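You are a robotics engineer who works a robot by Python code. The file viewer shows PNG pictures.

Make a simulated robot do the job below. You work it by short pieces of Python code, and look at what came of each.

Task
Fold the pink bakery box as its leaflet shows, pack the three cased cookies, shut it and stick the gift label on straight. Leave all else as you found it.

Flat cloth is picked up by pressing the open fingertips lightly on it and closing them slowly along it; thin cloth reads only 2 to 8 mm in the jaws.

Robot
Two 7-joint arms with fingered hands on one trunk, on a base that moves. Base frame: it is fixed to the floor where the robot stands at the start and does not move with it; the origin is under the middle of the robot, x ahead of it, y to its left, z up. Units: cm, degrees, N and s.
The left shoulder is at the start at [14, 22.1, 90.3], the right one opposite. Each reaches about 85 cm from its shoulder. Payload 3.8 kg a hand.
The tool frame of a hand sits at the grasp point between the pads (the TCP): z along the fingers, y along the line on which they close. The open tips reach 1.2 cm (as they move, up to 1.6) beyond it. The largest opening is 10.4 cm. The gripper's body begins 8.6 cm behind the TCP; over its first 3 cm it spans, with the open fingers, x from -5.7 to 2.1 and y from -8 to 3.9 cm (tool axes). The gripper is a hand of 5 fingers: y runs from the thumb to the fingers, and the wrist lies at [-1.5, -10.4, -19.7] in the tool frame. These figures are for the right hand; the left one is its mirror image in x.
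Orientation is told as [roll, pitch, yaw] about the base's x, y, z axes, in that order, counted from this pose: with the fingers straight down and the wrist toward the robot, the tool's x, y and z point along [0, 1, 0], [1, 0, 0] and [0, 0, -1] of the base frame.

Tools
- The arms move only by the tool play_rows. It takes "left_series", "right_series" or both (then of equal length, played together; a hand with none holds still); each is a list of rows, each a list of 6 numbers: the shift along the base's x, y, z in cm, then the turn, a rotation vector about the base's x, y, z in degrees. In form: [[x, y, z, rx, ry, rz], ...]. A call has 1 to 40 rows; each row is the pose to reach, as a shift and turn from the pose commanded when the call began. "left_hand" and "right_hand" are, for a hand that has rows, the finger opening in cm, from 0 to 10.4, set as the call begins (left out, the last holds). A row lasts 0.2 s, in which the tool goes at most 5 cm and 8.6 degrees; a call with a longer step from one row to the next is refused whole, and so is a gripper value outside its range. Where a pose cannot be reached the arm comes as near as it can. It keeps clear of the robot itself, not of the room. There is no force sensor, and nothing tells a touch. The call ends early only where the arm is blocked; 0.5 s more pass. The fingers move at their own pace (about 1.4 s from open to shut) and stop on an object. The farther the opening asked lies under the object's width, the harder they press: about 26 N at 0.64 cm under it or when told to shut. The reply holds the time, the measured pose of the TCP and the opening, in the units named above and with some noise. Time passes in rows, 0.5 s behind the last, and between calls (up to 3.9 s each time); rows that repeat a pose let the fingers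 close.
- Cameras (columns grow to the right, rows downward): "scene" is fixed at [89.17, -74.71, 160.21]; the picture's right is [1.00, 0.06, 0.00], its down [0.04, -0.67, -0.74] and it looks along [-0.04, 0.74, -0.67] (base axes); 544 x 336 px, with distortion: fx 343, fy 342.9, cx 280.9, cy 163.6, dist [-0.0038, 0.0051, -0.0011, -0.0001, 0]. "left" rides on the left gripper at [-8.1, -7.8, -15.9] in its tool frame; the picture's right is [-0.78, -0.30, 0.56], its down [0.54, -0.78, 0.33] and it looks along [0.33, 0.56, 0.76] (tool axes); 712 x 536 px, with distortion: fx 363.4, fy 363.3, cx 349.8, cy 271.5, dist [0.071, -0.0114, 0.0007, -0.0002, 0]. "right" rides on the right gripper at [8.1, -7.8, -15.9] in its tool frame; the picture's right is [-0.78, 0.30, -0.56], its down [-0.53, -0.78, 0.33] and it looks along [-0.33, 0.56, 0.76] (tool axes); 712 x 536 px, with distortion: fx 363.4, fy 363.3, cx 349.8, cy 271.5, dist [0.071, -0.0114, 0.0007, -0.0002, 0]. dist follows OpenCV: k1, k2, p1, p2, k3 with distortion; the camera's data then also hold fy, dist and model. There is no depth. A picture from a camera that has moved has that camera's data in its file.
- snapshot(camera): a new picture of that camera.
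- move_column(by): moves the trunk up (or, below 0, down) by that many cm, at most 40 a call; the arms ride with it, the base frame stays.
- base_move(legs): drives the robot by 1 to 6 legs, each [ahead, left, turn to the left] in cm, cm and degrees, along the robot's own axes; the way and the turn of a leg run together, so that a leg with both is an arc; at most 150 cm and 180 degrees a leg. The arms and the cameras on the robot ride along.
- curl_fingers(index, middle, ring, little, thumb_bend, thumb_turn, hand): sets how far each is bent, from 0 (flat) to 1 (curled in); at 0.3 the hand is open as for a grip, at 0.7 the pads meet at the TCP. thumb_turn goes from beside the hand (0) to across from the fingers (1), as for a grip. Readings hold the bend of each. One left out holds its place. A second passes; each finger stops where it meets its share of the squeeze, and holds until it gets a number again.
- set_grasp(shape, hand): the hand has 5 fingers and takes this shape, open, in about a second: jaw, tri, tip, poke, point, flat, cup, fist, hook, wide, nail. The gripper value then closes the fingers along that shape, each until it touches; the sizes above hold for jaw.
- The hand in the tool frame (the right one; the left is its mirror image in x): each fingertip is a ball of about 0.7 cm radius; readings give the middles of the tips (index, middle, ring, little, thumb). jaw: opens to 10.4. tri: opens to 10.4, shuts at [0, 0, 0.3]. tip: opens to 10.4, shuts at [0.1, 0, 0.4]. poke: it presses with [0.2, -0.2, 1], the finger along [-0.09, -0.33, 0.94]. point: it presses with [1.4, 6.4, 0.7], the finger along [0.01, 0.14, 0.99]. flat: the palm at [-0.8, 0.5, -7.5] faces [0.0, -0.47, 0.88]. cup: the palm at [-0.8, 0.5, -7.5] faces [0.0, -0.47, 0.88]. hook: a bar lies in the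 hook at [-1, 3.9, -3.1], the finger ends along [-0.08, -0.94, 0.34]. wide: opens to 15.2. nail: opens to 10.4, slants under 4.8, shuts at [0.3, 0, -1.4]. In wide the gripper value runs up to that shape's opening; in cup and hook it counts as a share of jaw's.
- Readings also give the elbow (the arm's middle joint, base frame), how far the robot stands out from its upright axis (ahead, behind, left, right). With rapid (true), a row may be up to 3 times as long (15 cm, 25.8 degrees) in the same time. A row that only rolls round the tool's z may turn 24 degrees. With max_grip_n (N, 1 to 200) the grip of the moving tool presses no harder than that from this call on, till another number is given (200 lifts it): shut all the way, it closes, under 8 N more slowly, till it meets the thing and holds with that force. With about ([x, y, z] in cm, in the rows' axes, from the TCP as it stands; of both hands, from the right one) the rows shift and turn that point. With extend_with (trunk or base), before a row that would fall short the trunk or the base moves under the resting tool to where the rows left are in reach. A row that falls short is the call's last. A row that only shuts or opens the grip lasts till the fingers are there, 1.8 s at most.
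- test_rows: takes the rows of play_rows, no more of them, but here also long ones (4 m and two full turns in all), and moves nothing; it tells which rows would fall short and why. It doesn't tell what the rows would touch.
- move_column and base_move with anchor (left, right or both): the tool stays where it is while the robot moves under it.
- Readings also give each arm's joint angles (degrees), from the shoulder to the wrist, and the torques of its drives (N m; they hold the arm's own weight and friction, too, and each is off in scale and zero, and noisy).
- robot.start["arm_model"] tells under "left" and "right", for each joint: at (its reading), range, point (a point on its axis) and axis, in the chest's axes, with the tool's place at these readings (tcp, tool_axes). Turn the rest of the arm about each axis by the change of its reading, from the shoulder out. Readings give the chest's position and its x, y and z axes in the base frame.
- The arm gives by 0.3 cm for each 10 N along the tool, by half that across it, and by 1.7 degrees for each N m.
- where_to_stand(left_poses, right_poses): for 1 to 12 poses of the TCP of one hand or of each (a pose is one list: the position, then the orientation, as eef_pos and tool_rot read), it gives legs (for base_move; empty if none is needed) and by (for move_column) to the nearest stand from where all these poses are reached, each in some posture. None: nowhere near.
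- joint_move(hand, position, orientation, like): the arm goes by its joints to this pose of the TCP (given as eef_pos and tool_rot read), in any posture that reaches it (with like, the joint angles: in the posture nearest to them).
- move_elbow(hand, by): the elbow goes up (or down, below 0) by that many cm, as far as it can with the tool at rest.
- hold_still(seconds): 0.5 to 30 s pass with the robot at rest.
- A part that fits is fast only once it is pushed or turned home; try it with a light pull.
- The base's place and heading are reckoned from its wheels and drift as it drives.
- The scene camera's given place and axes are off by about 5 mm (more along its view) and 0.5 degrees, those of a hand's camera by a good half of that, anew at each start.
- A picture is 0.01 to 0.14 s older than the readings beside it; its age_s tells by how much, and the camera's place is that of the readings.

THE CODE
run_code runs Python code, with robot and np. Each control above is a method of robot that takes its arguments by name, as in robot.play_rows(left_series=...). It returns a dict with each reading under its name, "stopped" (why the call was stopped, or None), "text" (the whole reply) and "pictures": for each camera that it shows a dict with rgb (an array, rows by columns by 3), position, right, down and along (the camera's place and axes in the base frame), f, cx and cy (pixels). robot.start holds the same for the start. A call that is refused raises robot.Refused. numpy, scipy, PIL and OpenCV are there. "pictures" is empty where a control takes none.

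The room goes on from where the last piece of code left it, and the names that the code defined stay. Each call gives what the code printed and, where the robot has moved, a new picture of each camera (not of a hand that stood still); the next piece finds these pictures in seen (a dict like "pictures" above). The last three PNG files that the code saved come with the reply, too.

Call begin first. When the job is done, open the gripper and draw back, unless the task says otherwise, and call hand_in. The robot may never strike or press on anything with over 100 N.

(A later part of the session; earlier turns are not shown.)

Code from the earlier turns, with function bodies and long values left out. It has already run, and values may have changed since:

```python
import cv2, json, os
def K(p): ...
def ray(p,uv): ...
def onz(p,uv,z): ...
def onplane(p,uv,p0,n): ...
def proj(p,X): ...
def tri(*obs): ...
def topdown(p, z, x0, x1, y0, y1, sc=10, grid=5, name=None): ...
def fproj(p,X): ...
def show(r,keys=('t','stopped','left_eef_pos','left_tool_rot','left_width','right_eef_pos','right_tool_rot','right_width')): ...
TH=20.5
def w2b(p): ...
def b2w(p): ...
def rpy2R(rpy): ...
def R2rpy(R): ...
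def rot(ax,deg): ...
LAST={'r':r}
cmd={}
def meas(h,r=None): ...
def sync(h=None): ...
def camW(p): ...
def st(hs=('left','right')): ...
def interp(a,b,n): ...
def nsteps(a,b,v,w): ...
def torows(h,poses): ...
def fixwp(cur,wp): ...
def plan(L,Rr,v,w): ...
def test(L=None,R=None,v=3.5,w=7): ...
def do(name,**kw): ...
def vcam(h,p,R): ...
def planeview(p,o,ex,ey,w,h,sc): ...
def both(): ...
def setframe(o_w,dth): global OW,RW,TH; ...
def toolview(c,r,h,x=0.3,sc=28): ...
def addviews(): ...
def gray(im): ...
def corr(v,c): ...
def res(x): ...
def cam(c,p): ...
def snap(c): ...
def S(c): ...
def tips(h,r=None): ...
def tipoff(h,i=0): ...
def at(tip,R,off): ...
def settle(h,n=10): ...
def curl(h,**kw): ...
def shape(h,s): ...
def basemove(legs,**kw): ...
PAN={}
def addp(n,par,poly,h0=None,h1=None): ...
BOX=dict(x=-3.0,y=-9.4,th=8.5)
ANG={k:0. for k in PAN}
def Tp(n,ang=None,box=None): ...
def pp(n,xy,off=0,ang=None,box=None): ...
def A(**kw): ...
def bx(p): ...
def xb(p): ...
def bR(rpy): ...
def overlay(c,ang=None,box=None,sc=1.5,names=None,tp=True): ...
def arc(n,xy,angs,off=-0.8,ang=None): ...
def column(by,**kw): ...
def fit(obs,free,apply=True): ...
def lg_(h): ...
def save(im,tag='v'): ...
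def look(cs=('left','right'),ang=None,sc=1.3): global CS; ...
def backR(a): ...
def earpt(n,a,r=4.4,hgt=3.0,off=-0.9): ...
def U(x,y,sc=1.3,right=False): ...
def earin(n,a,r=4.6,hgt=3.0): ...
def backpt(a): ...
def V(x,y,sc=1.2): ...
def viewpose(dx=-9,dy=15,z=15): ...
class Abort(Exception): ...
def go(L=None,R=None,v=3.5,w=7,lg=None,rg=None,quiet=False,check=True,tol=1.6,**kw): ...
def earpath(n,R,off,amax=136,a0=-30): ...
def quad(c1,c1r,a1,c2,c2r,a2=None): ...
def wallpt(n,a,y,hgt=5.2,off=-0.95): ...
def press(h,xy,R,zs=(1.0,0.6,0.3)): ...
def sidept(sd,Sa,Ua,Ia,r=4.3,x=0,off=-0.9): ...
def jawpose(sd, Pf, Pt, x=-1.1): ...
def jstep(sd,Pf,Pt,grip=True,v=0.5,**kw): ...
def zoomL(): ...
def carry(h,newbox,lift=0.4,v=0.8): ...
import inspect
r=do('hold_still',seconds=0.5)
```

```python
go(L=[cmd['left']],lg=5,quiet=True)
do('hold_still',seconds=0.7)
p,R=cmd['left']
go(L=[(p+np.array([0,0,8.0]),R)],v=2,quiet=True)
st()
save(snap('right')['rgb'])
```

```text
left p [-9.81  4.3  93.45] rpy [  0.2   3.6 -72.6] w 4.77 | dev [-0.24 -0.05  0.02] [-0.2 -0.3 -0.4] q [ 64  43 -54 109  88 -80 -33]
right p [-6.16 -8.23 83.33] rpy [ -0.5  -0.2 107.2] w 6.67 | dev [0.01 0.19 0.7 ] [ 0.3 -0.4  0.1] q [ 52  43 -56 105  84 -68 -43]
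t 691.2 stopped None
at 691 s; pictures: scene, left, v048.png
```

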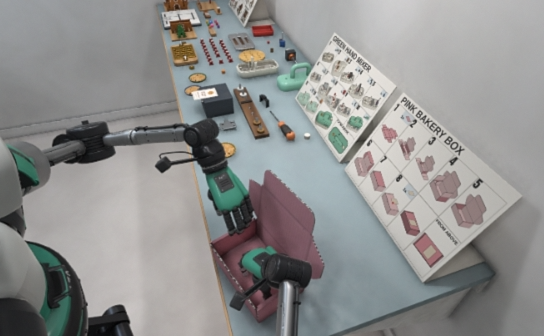

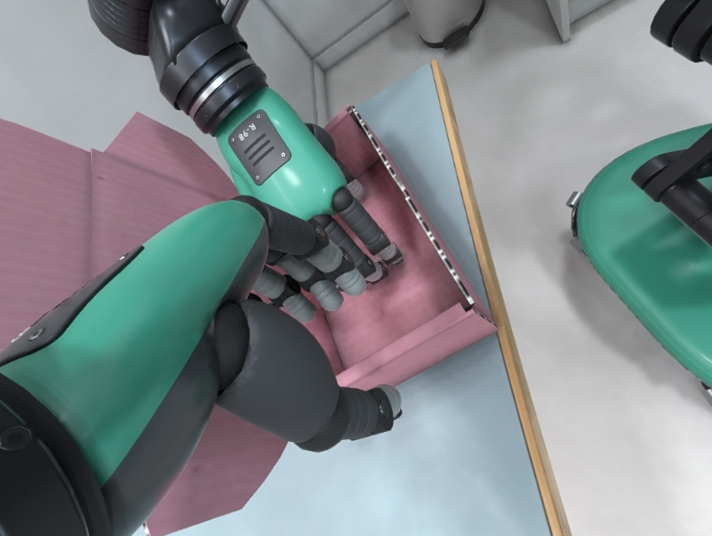

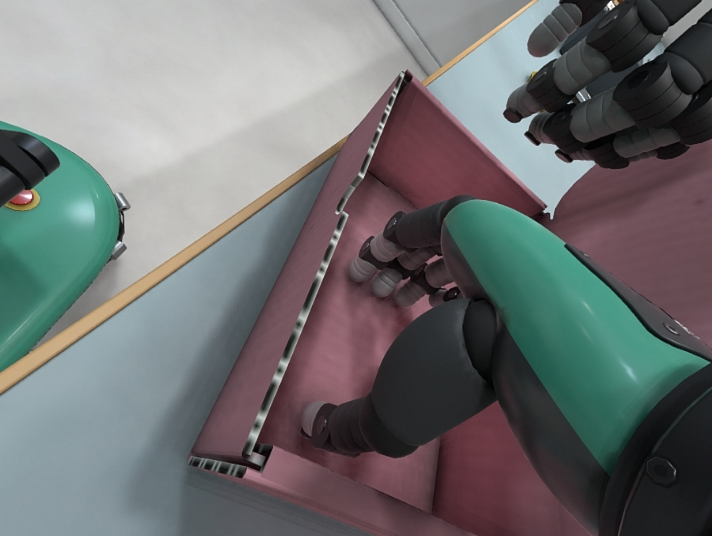

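```python
p,R=cmd['right']
go(R=[(p+np.array([0,0,2.0]),R)],v=1,quiet=True)
go(R=[(p+np.array([0,0,12.0]),R)],v=2,quiet=True)
st()
ANG.update(Sl=90,Ul=90,Il=90,eBr=90)
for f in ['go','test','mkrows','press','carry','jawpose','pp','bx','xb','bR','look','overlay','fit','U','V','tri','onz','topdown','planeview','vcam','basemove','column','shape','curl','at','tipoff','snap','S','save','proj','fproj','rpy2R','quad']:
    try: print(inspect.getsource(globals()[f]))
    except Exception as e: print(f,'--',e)
print(PAN)
```

```text
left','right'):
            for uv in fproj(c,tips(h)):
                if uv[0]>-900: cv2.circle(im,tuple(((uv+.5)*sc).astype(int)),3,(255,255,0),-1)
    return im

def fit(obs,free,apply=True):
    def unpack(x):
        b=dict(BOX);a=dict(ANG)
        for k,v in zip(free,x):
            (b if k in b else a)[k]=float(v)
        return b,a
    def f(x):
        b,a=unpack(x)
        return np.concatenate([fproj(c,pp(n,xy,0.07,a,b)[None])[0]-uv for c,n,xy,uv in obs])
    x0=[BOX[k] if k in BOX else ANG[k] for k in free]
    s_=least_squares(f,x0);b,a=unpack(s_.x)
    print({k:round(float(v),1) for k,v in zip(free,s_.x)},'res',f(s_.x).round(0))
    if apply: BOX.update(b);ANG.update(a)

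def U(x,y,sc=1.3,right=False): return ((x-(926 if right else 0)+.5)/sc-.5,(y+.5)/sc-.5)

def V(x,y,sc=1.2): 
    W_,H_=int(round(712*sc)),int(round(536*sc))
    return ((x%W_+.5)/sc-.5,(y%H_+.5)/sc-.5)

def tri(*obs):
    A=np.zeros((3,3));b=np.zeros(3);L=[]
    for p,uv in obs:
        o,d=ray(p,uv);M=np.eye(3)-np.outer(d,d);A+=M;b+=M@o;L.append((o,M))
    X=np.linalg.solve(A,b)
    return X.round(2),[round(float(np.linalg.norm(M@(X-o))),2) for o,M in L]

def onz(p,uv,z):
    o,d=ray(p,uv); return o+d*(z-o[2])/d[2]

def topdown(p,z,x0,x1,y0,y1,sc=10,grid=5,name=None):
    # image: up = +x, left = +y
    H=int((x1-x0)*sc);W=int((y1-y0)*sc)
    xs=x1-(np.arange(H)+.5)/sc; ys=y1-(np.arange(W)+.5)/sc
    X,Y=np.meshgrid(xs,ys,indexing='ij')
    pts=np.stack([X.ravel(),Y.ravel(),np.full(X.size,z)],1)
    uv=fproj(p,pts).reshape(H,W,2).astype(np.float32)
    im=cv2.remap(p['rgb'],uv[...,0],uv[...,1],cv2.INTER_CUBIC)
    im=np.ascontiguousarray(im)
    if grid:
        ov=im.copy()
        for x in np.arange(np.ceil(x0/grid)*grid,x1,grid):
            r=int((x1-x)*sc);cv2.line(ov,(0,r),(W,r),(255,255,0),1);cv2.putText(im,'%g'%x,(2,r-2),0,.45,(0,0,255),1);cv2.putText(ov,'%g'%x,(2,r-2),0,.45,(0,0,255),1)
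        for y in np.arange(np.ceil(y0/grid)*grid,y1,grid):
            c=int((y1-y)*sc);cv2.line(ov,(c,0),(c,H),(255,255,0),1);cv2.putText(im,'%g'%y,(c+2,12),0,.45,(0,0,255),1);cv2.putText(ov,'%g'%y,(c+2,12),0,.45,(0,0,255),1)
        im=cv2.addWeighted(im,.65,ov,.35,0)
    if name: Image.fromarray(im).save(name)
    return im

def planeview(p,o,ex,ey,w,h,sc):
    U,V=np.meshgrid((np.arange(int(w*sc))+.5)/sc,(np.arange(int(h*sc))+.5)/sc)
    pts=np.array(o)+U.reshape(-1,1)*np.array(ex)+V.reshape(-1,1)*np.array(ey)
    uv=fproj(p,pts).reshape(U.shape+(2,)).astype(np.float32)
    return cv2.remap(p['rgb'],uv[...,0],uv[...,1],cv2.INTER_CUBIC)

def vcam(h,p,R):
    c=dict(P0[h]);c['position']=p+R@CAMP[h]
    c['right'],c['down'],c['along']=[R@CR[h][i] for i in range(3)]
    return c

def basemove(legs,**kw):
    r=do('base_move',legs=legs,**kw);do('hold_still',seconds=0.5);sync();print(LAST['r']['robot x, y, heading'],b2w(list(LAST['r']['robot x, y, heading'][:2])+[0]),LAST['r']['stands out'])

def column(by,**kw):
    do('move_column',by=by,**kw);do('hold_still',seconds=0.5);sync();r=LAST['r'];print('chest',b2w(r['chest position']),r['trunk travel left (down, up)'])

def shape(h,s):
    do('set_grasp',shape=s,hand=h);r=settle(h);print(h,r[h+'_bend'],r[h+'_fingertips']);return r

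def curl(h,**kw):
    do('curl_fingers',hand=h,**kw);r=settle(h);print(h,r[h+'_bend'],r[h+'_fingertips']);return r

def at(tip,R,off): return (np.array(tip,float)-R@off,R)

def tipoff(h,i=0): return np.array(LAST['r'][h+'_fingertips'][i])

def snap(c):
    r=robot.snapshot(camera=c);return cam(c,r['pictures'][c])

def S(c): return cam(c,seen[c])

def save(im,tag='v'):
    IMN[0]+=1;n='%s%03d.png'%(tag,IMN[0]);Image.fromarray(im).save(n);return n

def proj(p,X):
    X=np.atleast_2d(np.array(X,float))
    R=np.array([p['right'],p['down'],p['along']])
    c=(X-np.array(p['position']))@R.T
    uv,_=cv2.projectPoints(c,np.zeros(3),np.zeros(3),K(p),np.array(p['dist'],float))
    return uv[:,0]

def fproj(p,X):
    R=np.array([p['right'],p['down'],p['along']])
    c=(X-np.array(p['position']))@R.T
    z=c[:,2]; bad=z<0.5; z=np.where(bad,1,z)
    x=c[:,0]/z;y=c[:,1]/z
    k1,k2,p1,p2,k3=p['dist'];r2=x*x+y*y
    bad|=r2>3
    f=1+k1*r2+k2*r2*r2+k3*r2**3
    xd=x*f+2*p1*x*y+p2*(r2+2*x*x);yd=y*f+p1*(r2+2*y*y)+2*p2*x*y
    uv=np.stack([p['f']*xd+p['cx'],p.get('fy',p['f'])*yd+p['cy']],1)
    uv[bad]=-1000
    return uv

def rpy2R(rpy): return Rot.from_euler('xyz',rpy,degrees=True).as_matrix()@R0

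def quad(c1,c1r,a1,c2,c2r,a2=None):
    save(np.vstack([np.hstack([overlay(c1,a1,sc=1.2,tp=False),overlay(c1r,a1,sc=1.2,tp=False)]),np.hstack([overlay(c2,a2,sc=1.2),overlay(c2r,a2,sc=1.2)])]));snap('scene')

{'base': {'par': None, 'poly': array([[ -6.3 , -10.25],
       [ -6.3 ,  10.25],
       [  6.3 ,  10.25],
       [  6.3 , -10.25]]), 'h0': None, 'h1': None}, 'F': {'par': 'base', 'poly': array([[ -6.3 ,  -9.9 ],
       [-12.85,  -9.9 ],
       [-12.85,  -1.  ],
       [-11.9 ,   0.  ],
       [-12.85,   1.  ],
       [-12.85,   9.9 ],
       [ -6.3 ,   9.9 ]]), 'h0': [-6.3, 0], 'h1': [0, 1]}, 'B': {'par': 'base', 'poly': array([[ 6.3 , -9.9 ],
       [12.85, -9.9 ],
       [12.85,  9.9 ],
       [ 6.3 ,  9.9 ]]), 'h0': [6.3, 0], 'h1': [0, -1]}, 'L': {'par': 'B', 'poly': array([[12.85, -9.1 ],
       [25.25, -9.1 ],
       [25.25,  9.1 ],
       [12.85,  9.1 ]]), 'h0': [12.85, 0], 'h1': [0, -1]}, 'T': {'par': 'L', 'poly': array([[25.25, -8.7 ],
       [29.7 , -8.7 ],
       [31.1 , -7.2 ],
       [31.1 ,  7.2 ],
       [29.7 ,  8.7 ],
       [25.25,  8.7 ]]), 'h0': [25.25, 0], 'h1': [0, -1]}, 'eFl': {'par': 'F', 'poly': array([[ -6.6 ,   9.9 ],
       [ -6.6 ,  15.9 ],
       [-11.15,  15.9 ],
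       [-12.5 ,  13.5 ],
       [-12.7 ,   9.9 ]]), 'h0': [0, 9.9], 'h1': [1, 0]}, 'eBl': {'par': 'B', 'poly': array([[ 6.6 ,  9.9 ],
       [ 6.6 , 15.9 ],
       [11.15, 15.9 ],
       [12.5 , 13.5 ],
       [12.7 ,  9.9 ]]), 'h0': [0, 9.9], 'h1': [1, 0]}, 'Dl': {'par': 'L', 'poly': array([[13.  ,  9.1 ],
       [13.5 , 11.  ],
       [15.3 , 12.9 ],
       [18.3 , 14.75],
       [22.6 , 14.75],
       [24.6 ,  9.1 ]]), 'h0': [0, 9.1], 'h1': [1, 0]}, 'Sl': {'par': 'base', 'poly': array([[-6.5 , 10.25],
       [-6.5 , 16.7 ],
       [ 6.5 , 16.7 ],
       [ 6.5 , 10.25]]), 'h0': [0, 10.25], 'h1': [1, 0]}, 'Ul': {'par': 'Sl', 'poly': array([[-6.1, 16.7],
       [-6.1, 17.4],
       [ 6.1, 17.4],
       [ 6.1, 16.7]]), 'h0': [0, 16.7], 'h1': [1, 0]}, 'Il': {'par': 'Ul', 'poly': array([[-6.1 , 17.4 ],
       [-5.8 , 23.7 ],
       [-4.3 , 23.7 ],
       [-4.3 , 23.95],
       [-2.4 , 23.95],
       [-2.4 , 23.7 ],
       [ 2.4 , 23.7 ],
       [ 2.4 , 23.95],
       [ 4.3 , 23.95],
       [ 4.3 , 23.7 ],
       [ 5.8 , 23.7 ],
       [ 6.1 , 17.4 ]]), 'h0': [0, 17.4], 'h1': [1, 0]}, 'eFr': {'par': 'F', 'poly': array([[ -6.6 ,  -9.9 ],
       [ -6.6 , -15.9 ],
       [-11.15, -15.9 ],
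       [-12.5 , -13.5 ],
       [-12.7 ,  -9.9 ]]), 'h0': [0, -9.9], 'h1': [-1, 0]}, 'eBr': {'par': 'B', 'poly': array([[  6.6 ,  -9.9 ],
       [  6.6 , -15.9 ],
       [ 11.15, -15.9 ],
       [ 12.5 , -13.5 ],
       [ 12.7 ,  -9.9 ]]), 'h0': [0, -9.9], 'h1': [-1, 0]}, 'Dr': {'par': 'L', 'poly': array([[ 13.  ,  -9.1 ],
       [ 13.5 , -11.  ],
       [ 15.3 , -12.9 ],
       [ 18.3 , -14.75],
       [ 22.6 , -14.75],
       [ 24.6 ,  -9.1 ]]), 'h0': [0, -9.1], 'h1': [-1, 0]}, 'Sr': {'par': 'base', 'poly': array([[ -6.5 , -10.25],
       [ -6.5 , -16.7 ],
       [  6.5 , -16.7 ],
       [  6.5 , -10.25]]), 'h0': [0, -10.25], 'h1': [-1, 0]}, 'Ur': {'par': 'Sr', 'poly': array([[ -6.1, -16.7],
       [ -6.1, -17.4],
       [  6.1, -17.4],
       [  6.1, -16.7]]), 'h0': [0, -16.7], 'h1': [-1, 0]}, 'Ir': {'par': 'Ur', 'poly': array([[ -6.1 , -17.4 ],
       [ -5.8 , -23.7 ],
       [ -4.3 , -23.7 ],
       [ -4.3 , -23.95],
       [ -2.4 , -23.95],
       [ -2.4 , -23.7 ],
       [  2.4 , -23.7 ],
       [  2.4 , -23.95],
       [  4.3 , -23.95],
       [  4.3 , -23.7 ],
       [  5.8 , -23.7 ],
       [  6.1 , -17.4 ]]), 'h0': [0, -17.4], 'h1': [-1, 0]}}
at 693 s; pictures: scene, right
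```

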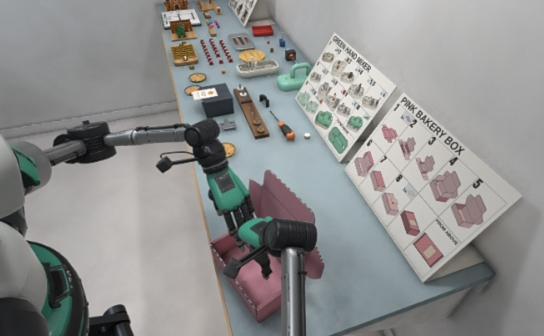

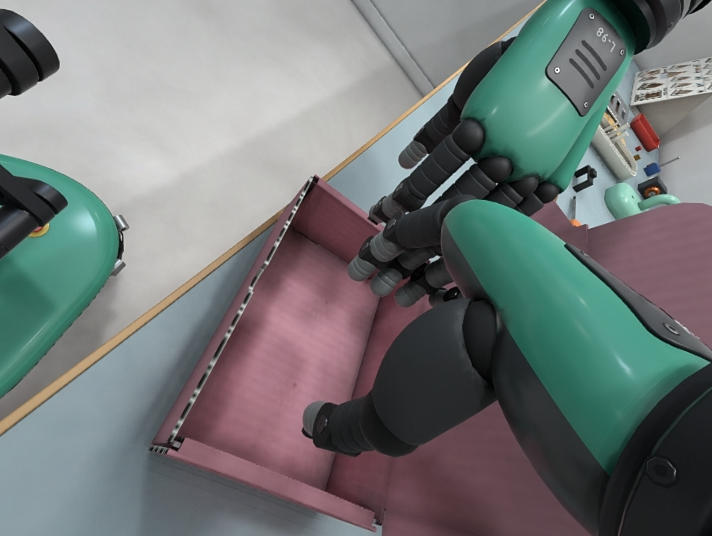

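```python
look(['left','right'])
```

```text
at 693 s; pictures: ov049.png
```

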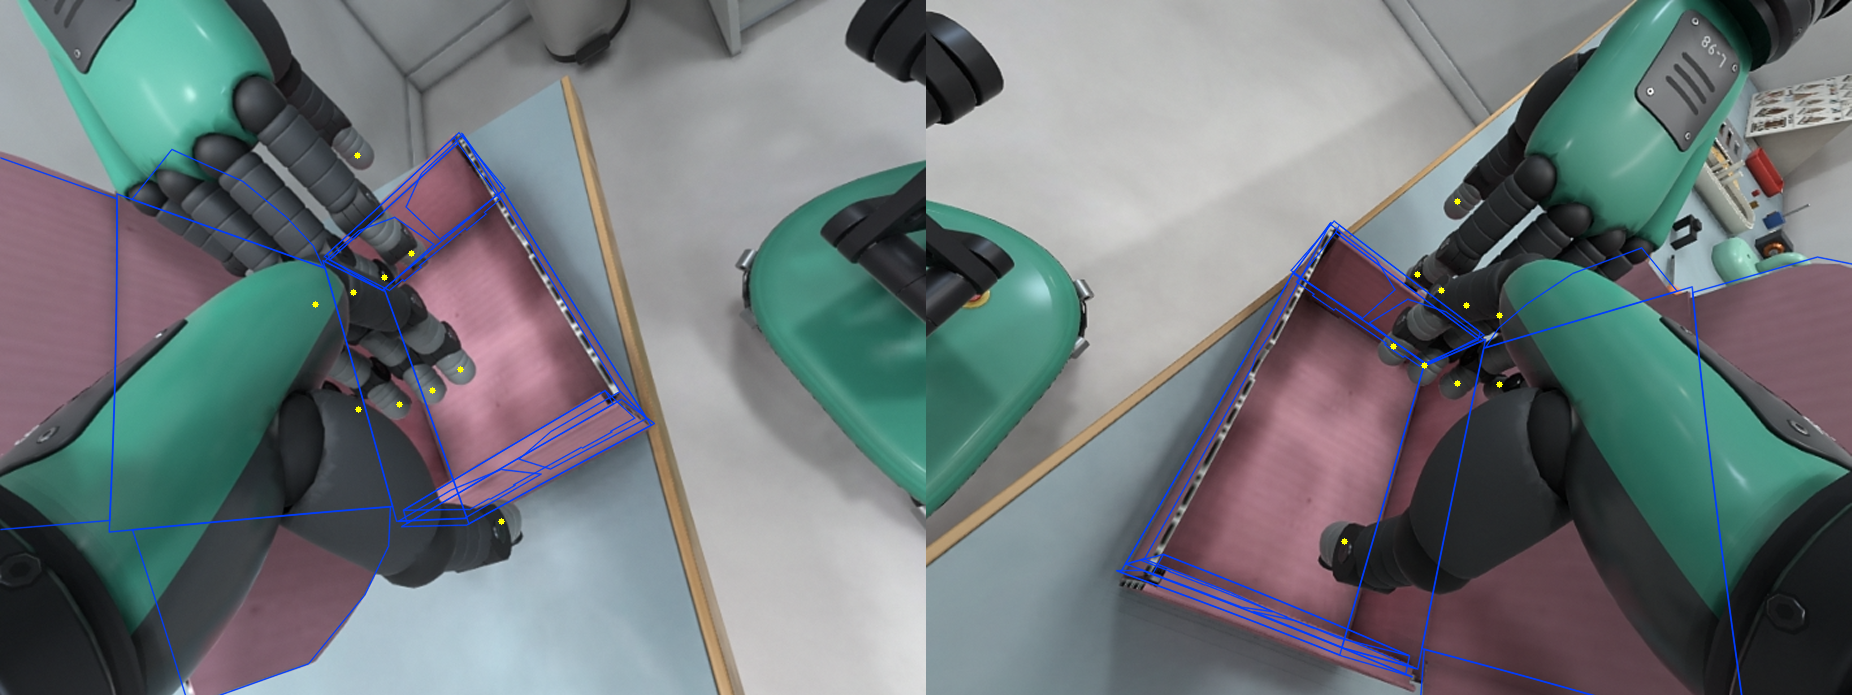

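```python
r=LAST['r'];print({k:r[k] for k in r if k.startswith(('stands','robot','chest','trunk'))})
p,R=cmd['right']
go(R=[(p+np.array([-6,-10,8.0]),R)],quiet=True)
BOX['y']-=0.15
pose,w=jawpose('l',(8.9,3.0),(11.1,3.0))
def moved(pose,newbox):
    p,R=pose;pb=xb(p);Rb_=rot('z',-BOX['th'])@R
    old=dict(BOX);BOX.update(newbox);o=(bx(pb),rot('z',BOX['th'])@Rb_);BOX.update(old);return o
NB=dict(x=-2.5,y=8,th=0)
p2=moved(pose,NB)
print(pose[0],p2[0],R2rpy(p2[1]))
test(L=[pose,p2,(p2[0]+[0,0,9],p2[1])]);
```

```text
{'trunk travel left (down, up)': [-23.5, 22.1], 'robot x, y, heading': [44.16, -56.8, 38.5], 'stands out': [50.1, 36.7, 48.0, 48.6], 'chest position': [44.99, -56.39, 116.39], 'chest axes': [[0.7765, 0.6169, -0.1287], [-0.622, 0.783, -0.0001], [0.1007, 0.0801, 0.9917]]}
[-9.58  4.22 85.71] [-3.6  17.93 85.71] [  0.   0. -90.]
every row is in reach
left fingertips at the last pose, as now bent (base frame): [[75.5, -12.6, 94.3], [77.1, -12.0, 94.3], [78.7, -11.5, 94.7], [80.1, -11.2, 95.9], [73.7, -6.4, 94.4]]
at 695 s; pictures: scene, right
```

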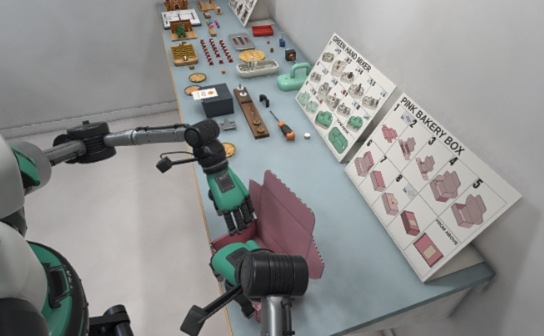

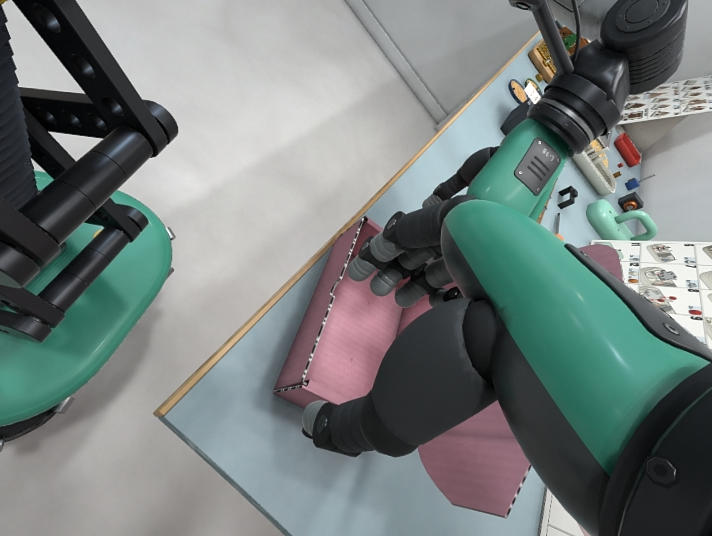

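```python
go(L=[pose],v=2,quiet=True)
go(L=[pose],lg=0.3,quiet=True,max_grip_n=20)
r=do('hold_still',seconds=1.0);print(r['left_width'])
go(L=[p2],v=1.0,w=1.5)
BOX.update(NB)
look(['left','right'])
```

```text
0.56
left p [-3.59 18.03 85.84] rpy [ -0.1  -0.3 -90.3] w 0.57 | dev [0.01 0.11 0.13] [-0.3  0.1 -0.3] q [ 65  37 -53  69  98 -91 -83]
t 703.5 stopped None
at 704 s; pictures: scene, left, ov050.png
```

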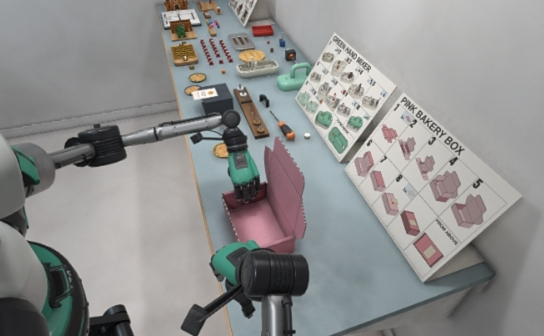

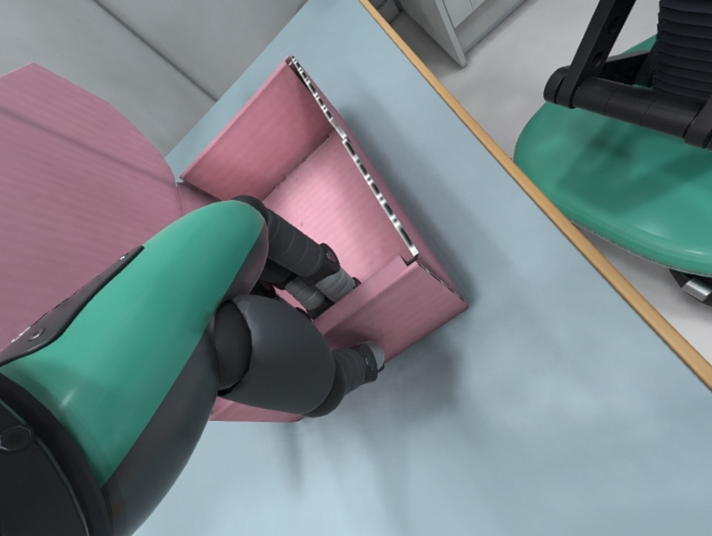

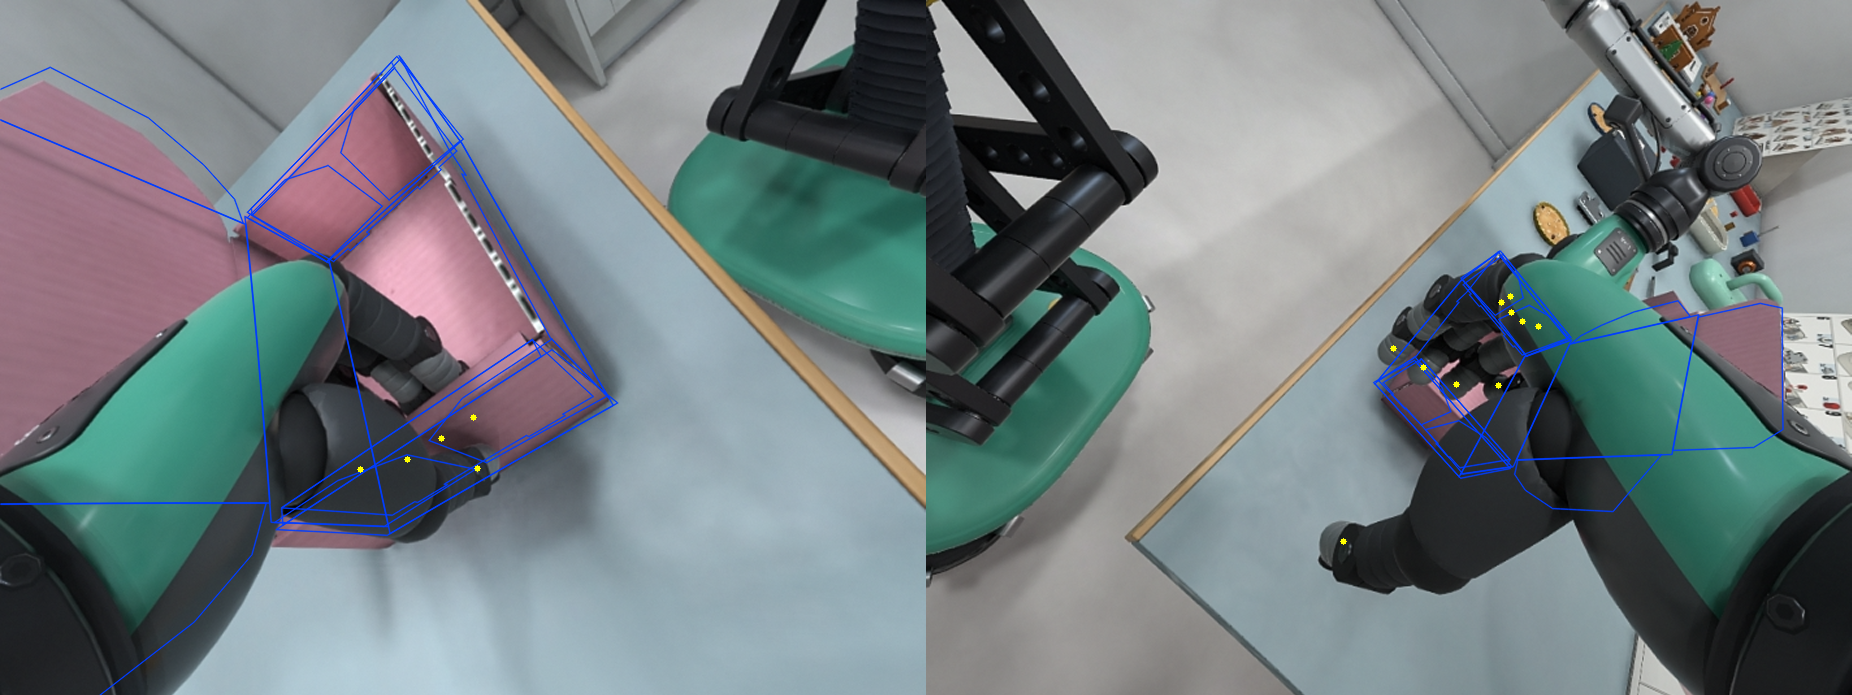

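```python
go(L=[cmd['left']],lg=5,quiet=True,max_grip_n=200)
do('hold_still',seconds=0.7)
p,R=cmd['left']
go(L=[(p+np.array([0,0,9.0]),R)],v=2,quiet=True)
go(L=[(p+np.array([-8,0,15.0]),R)],v=3,quiet=True)
c1=snap('left')
def robotW():
    r=LAST['r'];x,y,h=r['robot x, y, heading'];return b2w([x,y,0])[:2],h-TH
def rel(p,rpy):
    o,h=robotW();Rz=rot('z',h)
    return (np.array([o[0],o[1],0])+Rz@np.array(p,float),Rz@rpy2R(rpy))
print(robotW())
test(L=[rel([36,24,104],[0,0,-40])],R=[rel([36,-22,104],[0,0,40])])
save(overlay(c1,None,sc=1.3))
```

```text
(array([-49.64, -14.78]), 17.0)
every row is in reach
left fingertips at the last pose, as now bent (base frame): [[60.5, -16.3, 103.6], [60.5, -14.6, 103.6], [60.6, -12.9, 104.0], [60.8, -11.5, 105.2], [54.0, -15.5, 103.7]]
right fingertips at the last pose, as now bent (base frame): [[86.2, -47.4, 103.5], [87.9, -47.7, 103.5], [89.6, -48.0, 103.9], [91.0, -48.1, 105.2], [85.2, -55.8, 103.6]]
at 709 s; pictures: scene, left, v051.png
```

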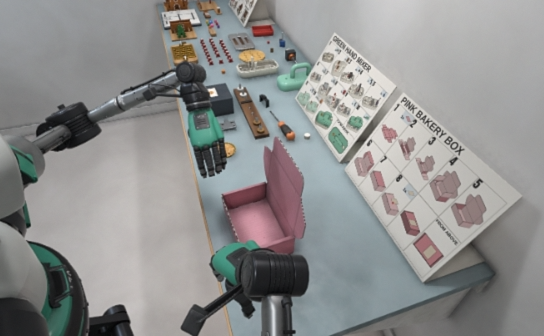

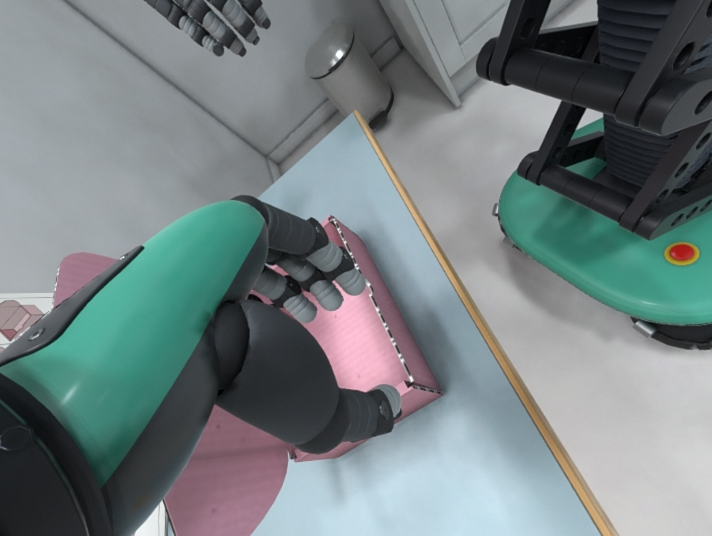

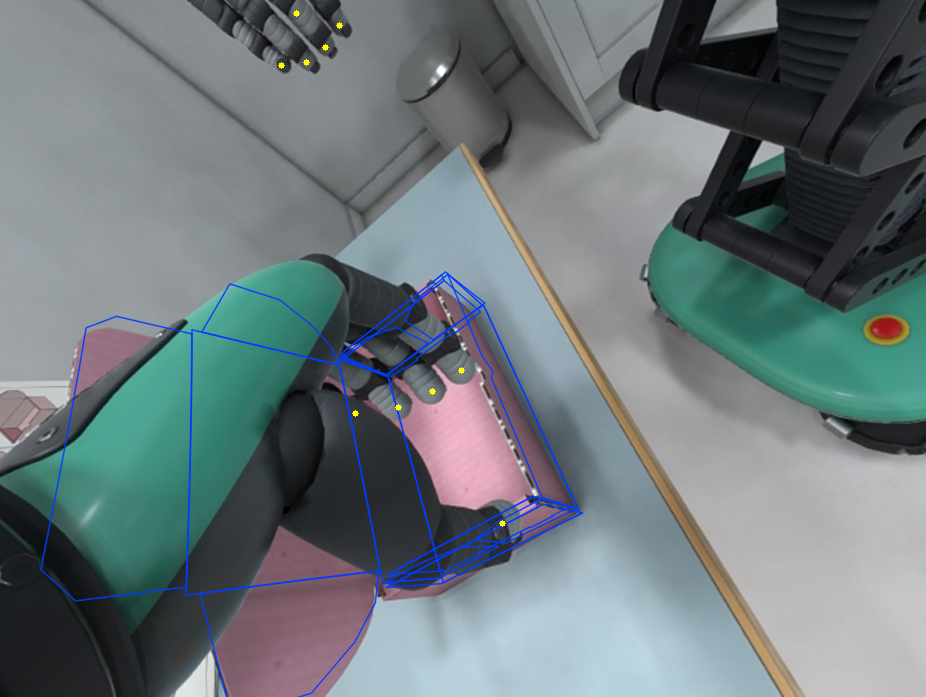

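```python
go(L=[rel([36,24,104],[0,0,-40])],R=[rel([36,-22,104],[0,0,40])],quiet=True)
def driveto(x,y,h=0):
    o,h0=robotW();d=rot('z',-h0)@np.array([x-o[0],y-o[1],0])
    legs=[]
    if abs(h-h0)>0.7:
        legs.append([0,0,float(h-h0)]);d=rot('z',-h)@np.array([x-o[0],y-o[1],0])
    legs.append([float(d[0]),float(d[1]),0])
    basemove(legs);print(robotW())
driveto(-51,40,0)
st()
```

```text
[22.75, -4.48, 20.7] [-50.38  41.74   0.  ] [43.2, 36.7, 58.3, 58.4]
(array([-50.38,  41.74]), -0.8000000000000007)
left p [-14.26  65.43 104.19] rpy [  0.1   0.1 -41. ] w 4.99 | dev [0. 0. 0.] [0. 0. 0.] q [ 59 105 -37 139 108 -56  -1]
right p [-14.75  19.49 103.99] rpy [-0.1  0.1 39.2] w 6.75 | dev [0. 0. 0.] [0. 0. 0.] q [ 54  99 -31 141 102 -59   7]
t 716.7 stopped None
at 717 s; pictures: scene, right, left
```

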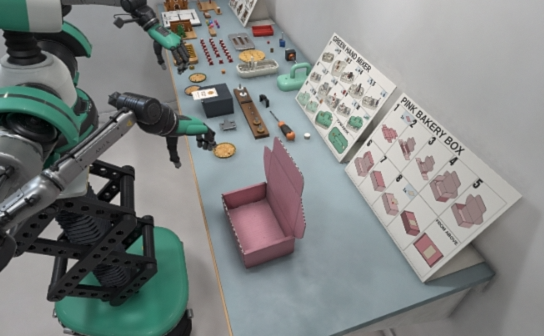

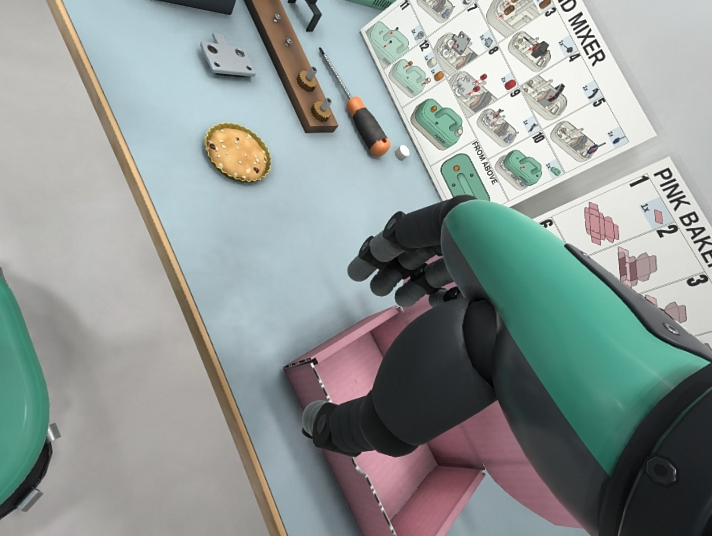

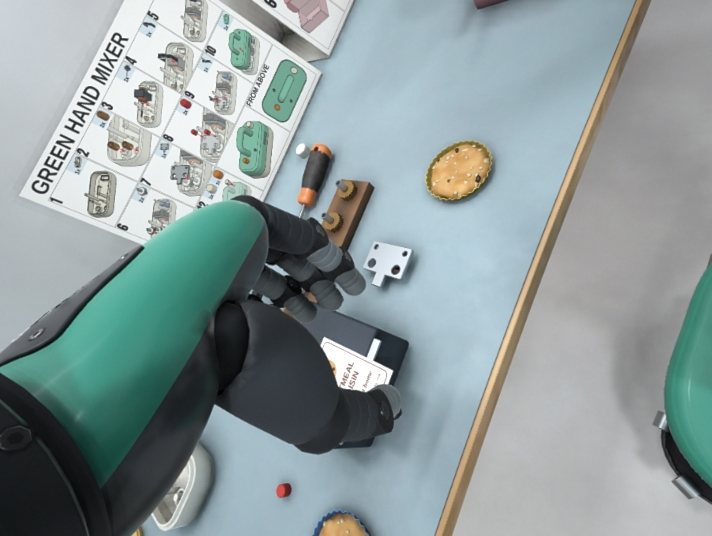

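```python
cl=snap('left');cr=snap('right')
X,e=tri((cl,(460,170)),(cr,(238,152)));print(X,e)
ims=[topdown(c,X[2],X[0]-7,X[0]+7,X[1]-7,X[1]+7,sc=50,grid=2) for c in (cl,cr)]
save(np.hstack(ims))
save(np.hstack([cv2.resize(cl['rgb'][120:220,410:510],None,fx=7,fy=7,interpolation=cv2.INTER_CUBIC),cv2.resize(cr['rgb'][102:202,188:288],None,fx=7,fy=7,interpolation=cv2.INTER_CUBIC)]))
print(cl['position'],cr['position'])
```

```text
[-3.57 43.54 82.67] [0.05, 0.05]
[-25.21  64.54 119.84] [-26.08  20.25 119.45]
at 717 s; pictures: v052.png, v053.png
```

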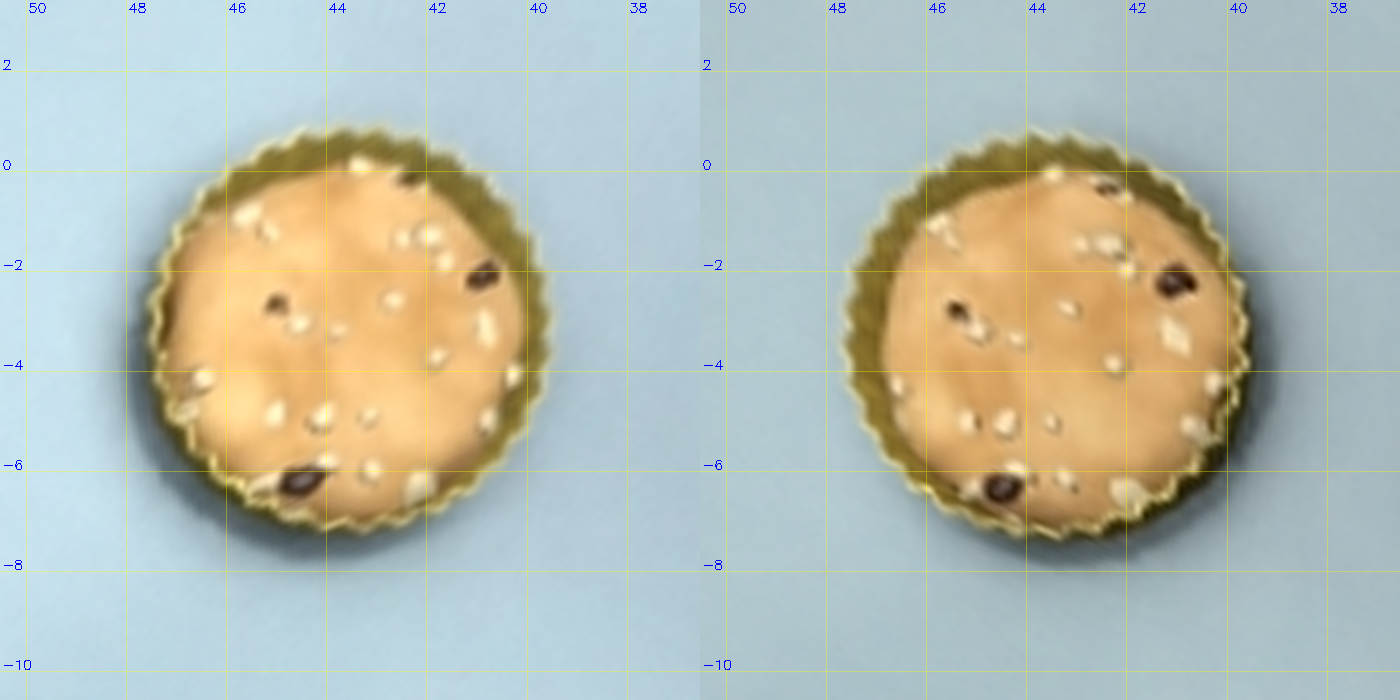

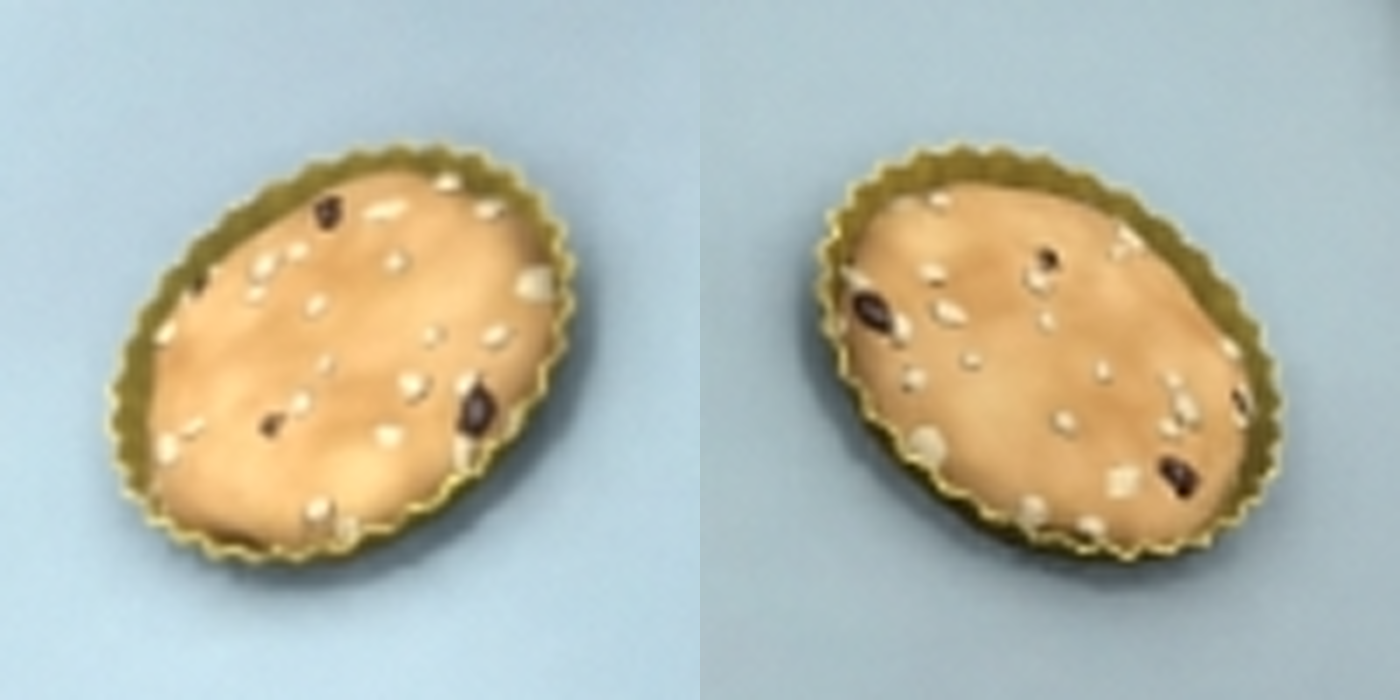

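```python
def viewpose(h,target,rpy,uv,dist):
    R=rpy2R(rpy);c=vcam(h,np.zeros(3),R);o,d=ray(c,uv);d=d/np.linalg.norm(d)
    return (np.array(target,float)-d*dist-o,R)
pr=viewpose('right',[-3.6,43.5,83],[0,-18,35],(215,170),27)
pl=viewpose('left',[-3.6,43.5,83],[0,0,-20],(490,250),30)
print(pr[0],vcam('right',*pr)['position'],pl[0],vcam('left',*pl)['position'])
test(R=[pr])
```

```text
[-5.53 29.23 85.6 ] [-20.28  28.79  98.31] [-6.4  53.13 93.78] [-16.5   48.19 109.68]
every row is in reach
right fingertips at the last pose, as now bent (base frame): [[70.9, 3.9, 86.5], [72.3, 3.0, 86.5], [73.7, 2.0, 86.9], [74.7, 1.0, 88.2], [66.9, -3.1, 84.0]]
at 717 s; pictures: scene
```

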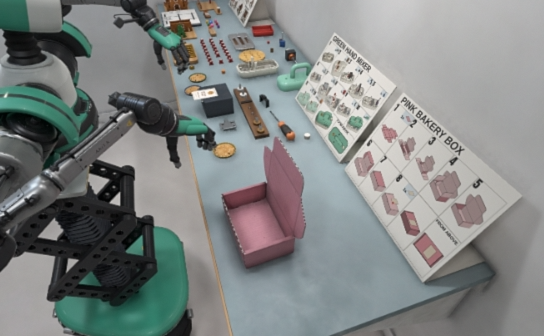

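```python
pr=viewpose('right',[-3.6,43.5,83],[0,-18,15],(215,170),31)
pl=viewpose('left',[-3.6,43.5,83],[0,0,-20],(490,250),35)
print(pr[0],vcam('right',*pr)['position'],pl[0],vcam('left',*pl)['position'])
go(R=[(pr[0]+[-2,0,10],pr[1]),pr],L=[pl,pl])
cl=snap('left');cr=snap('right')
```

```text
[-13.36  29.55  87.87] [-27.37  34.18 100.58] [-8.55 53.91 98.22] [-18.65  48.97 114.12]
Traceback (most recent call last):
  File "code105", line 4, in <module>
    go(R=[(pr[0]+[-2,0,10],pr[1]),pr],L=[pl,pl])
    ~~^^^^^^^^^^^^^^^^^^^^^^^^^^^^^^^^^^^^^^^^^^
  File "code63", line 13, in go
    if 'every row is in reach' not in t: raise Abort(t)
                                         ^^^^^^^^^^^^^^
Abort: right hand would fall short: row 1, 2, 3, 4, 5, 6, 7, 8 (row 1: joint 4 at its end (1 is at the shoulder); short by 1.2 cm and 3.0 degrees; the last pose is in reach with the trunk moved by 5.0 cm; with extend_with the robot looks for a place from which the rows are in reach)
left fingertips at the last pose, as now bent (base frame): [[60.4, 21.6, 97.7], [60.4, 23.3, 97.7], [60.3, 25.0, 98.1], [60.5, 26.4, 99.3], [53.9, 22.1, 97.8]]
right fingertips at the last pose, as now bent (base frame): [[64.6, 0.5, 88.8], [65.7, -0.8, 88.8], [66.6, -2.2, 89.2], [67.3, -3.5, 90.5], [58.5, -4.7, 86.3]]
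at 717 s; pictures: scene
```

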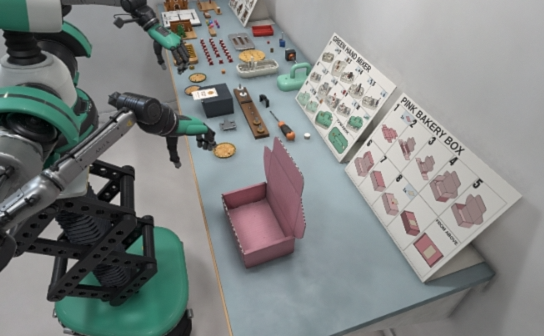

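```python
basemove([[-6,0,0]]);print(robotW())
go(R=[(pr[0]+[0,0,8],pr[1]),pr],L=[pl,pl])
cl=snap('left');cr=snap('right')
```

```text
[17.43, -6.73, 20.8] [-56.16  41.6    0.  ] [43.2, 39.0, 58.2, 58.4]
(array([-56.16,  41.6 ]), -0.6999999999999993)
Traceback (most recent call last):
  File "code106", line 2, in <module>
    go(R=[(pr[0]+[0,0,8],pr[1]),pr],L=[pl,pl])
    ~~^^^^^^^^^^^^^^^^^^^^^^^^^^^^^^^^^^^^^^^^
  File "code63", line 13, in go
    if 'every row is in reach' not in t: raise Abort(t)
                                         ^^^^^^^^^^^^^^
Abort: right hand would fall short: row 2, 3, 4, 5, 6, 7, 8 (row 2: joint 4 at its end (1 is at the shoulder); short by 2.8 cm and 6.0 degrees; another posture of the arm reaches the last pose; with extend_with the robot looks for a place from which the rows are in reach)
left fingertips at the last pose, as now bent (base frame): [[60.4, 21.5, 97.8], [60.3, 23.2, 97.8], [60.3, 24.9, 98.2], [60.4, 26.4, 99.4], [53.8, 22.0, 97.9]]
right fingertips at the last pose, as now bent (base frame): [[64.5, 0.7, 88.7], [65.6, -0.6, 88.8], [66.5, -2.0, 89.1], [67.2, -3.3, 90.4], [58.5, -4.6, 86.2]]
at 719 s; pictures: scene, right, left
```

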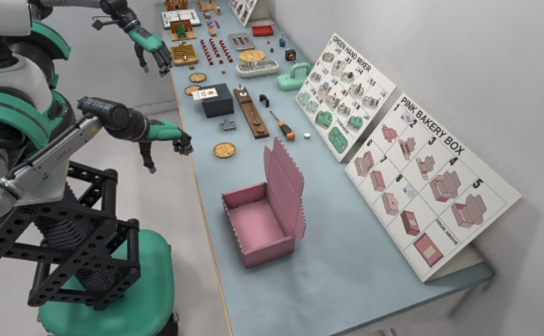

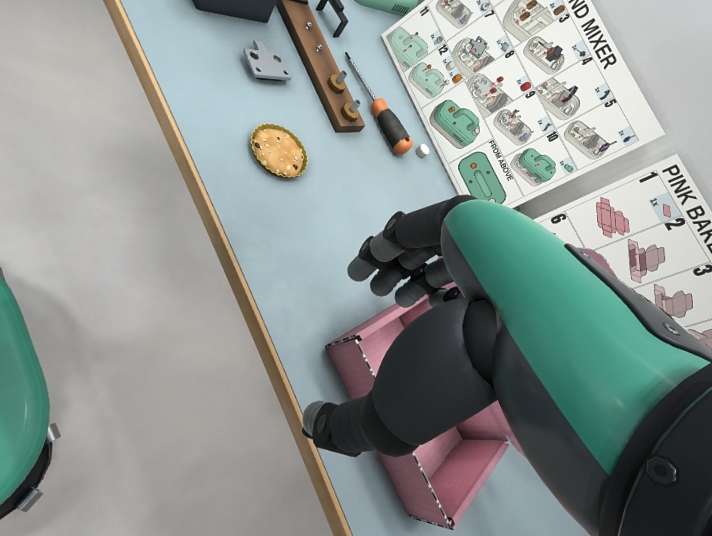

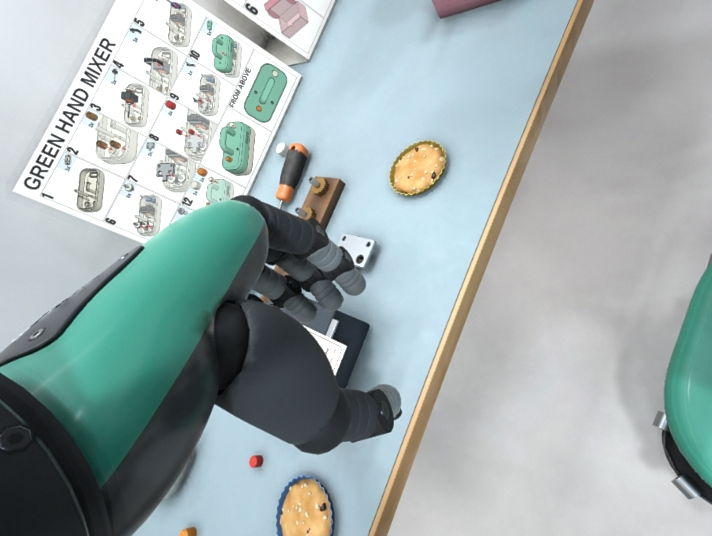

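```python
R1=cmd['right'][1]
go(R=[(np.array([-11,28,92.]),R1),pr],L=[pl,pl])
cl=snap('left');cr=snap('right')
```

```text
left p [-8.48 53.93 98.3 ] rpy [  0.1   0.1 -20. ] w 4.99 | dev [0.07 0.02 0.08] [ 0.1  0.1 -0. ] q [ 61  52 -47 126  54 -85  40]
right p [-13.31  29.57  87.75] rpy [  0.  -18.1  15.2] w 6.75 | dev [ 0.06  0.02 -0.12] [ 0.  -0.1  0.2] q [ 27  60 -48 140   9 -63  58]
t 721.5 stopped None
at 722 s; pictures: scene, right, left
```

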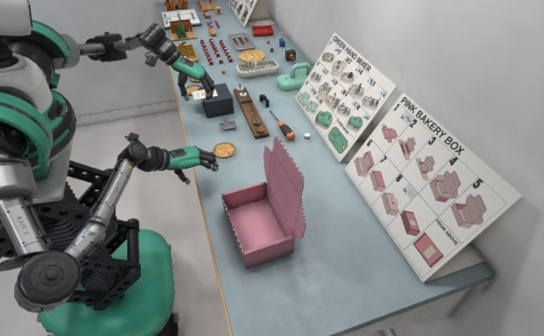

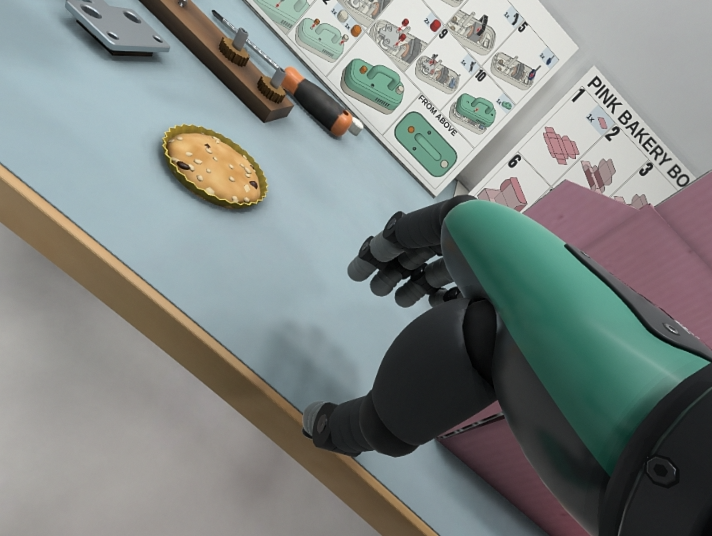

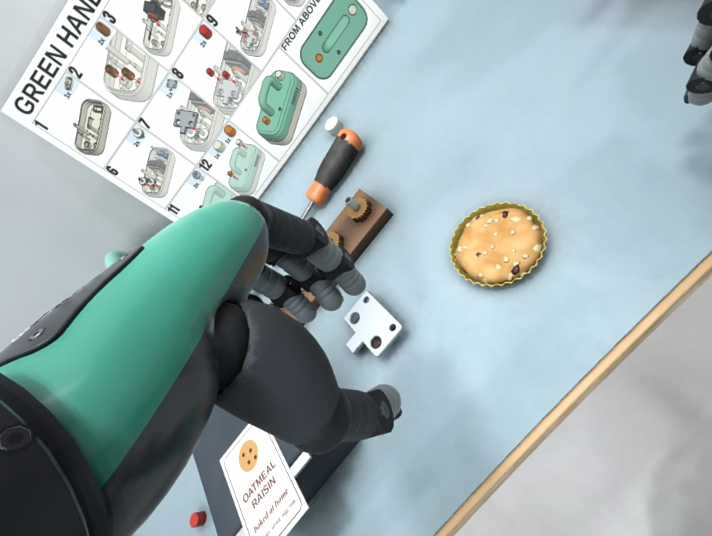

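```python
def crop(c,u,v,r,sc): 
    im=c['rgb'];im=cv2.copyMakeBorder(im,r,r,r,r,cv2.BORDER_CONSTANT)
    return cv2.resize(im[v:v+2*r,u:u+2*r],None,fx=sc,fy=sc,interpolation=cv2.INTER_CUBIC)
print(tri((cl,(515.5,269.5)),(cr,(183,165))),tri((cl,(505.5,214)),(cr,(253,185))))
save(np.hstack([crop(cl,499,244,65,6),crop(cr,216,166,65,6)]))
save(np.vstack([np.hstack([topdown(c,z,-9,2,38,49,sc=45,grid=1) for c in (cl,cr)]) for z in (82.9,83.4)]))
save(crop(cl,265,470,80,5))
```

```text
(array([-6.25, 44.41, 82.59]), [0.02, 0.02]) (array([-2.32, 40.85, 82.7 ]), [0.01, 0.01])
at 722 s; pictures: v054.png, v055.png, v056.png
```

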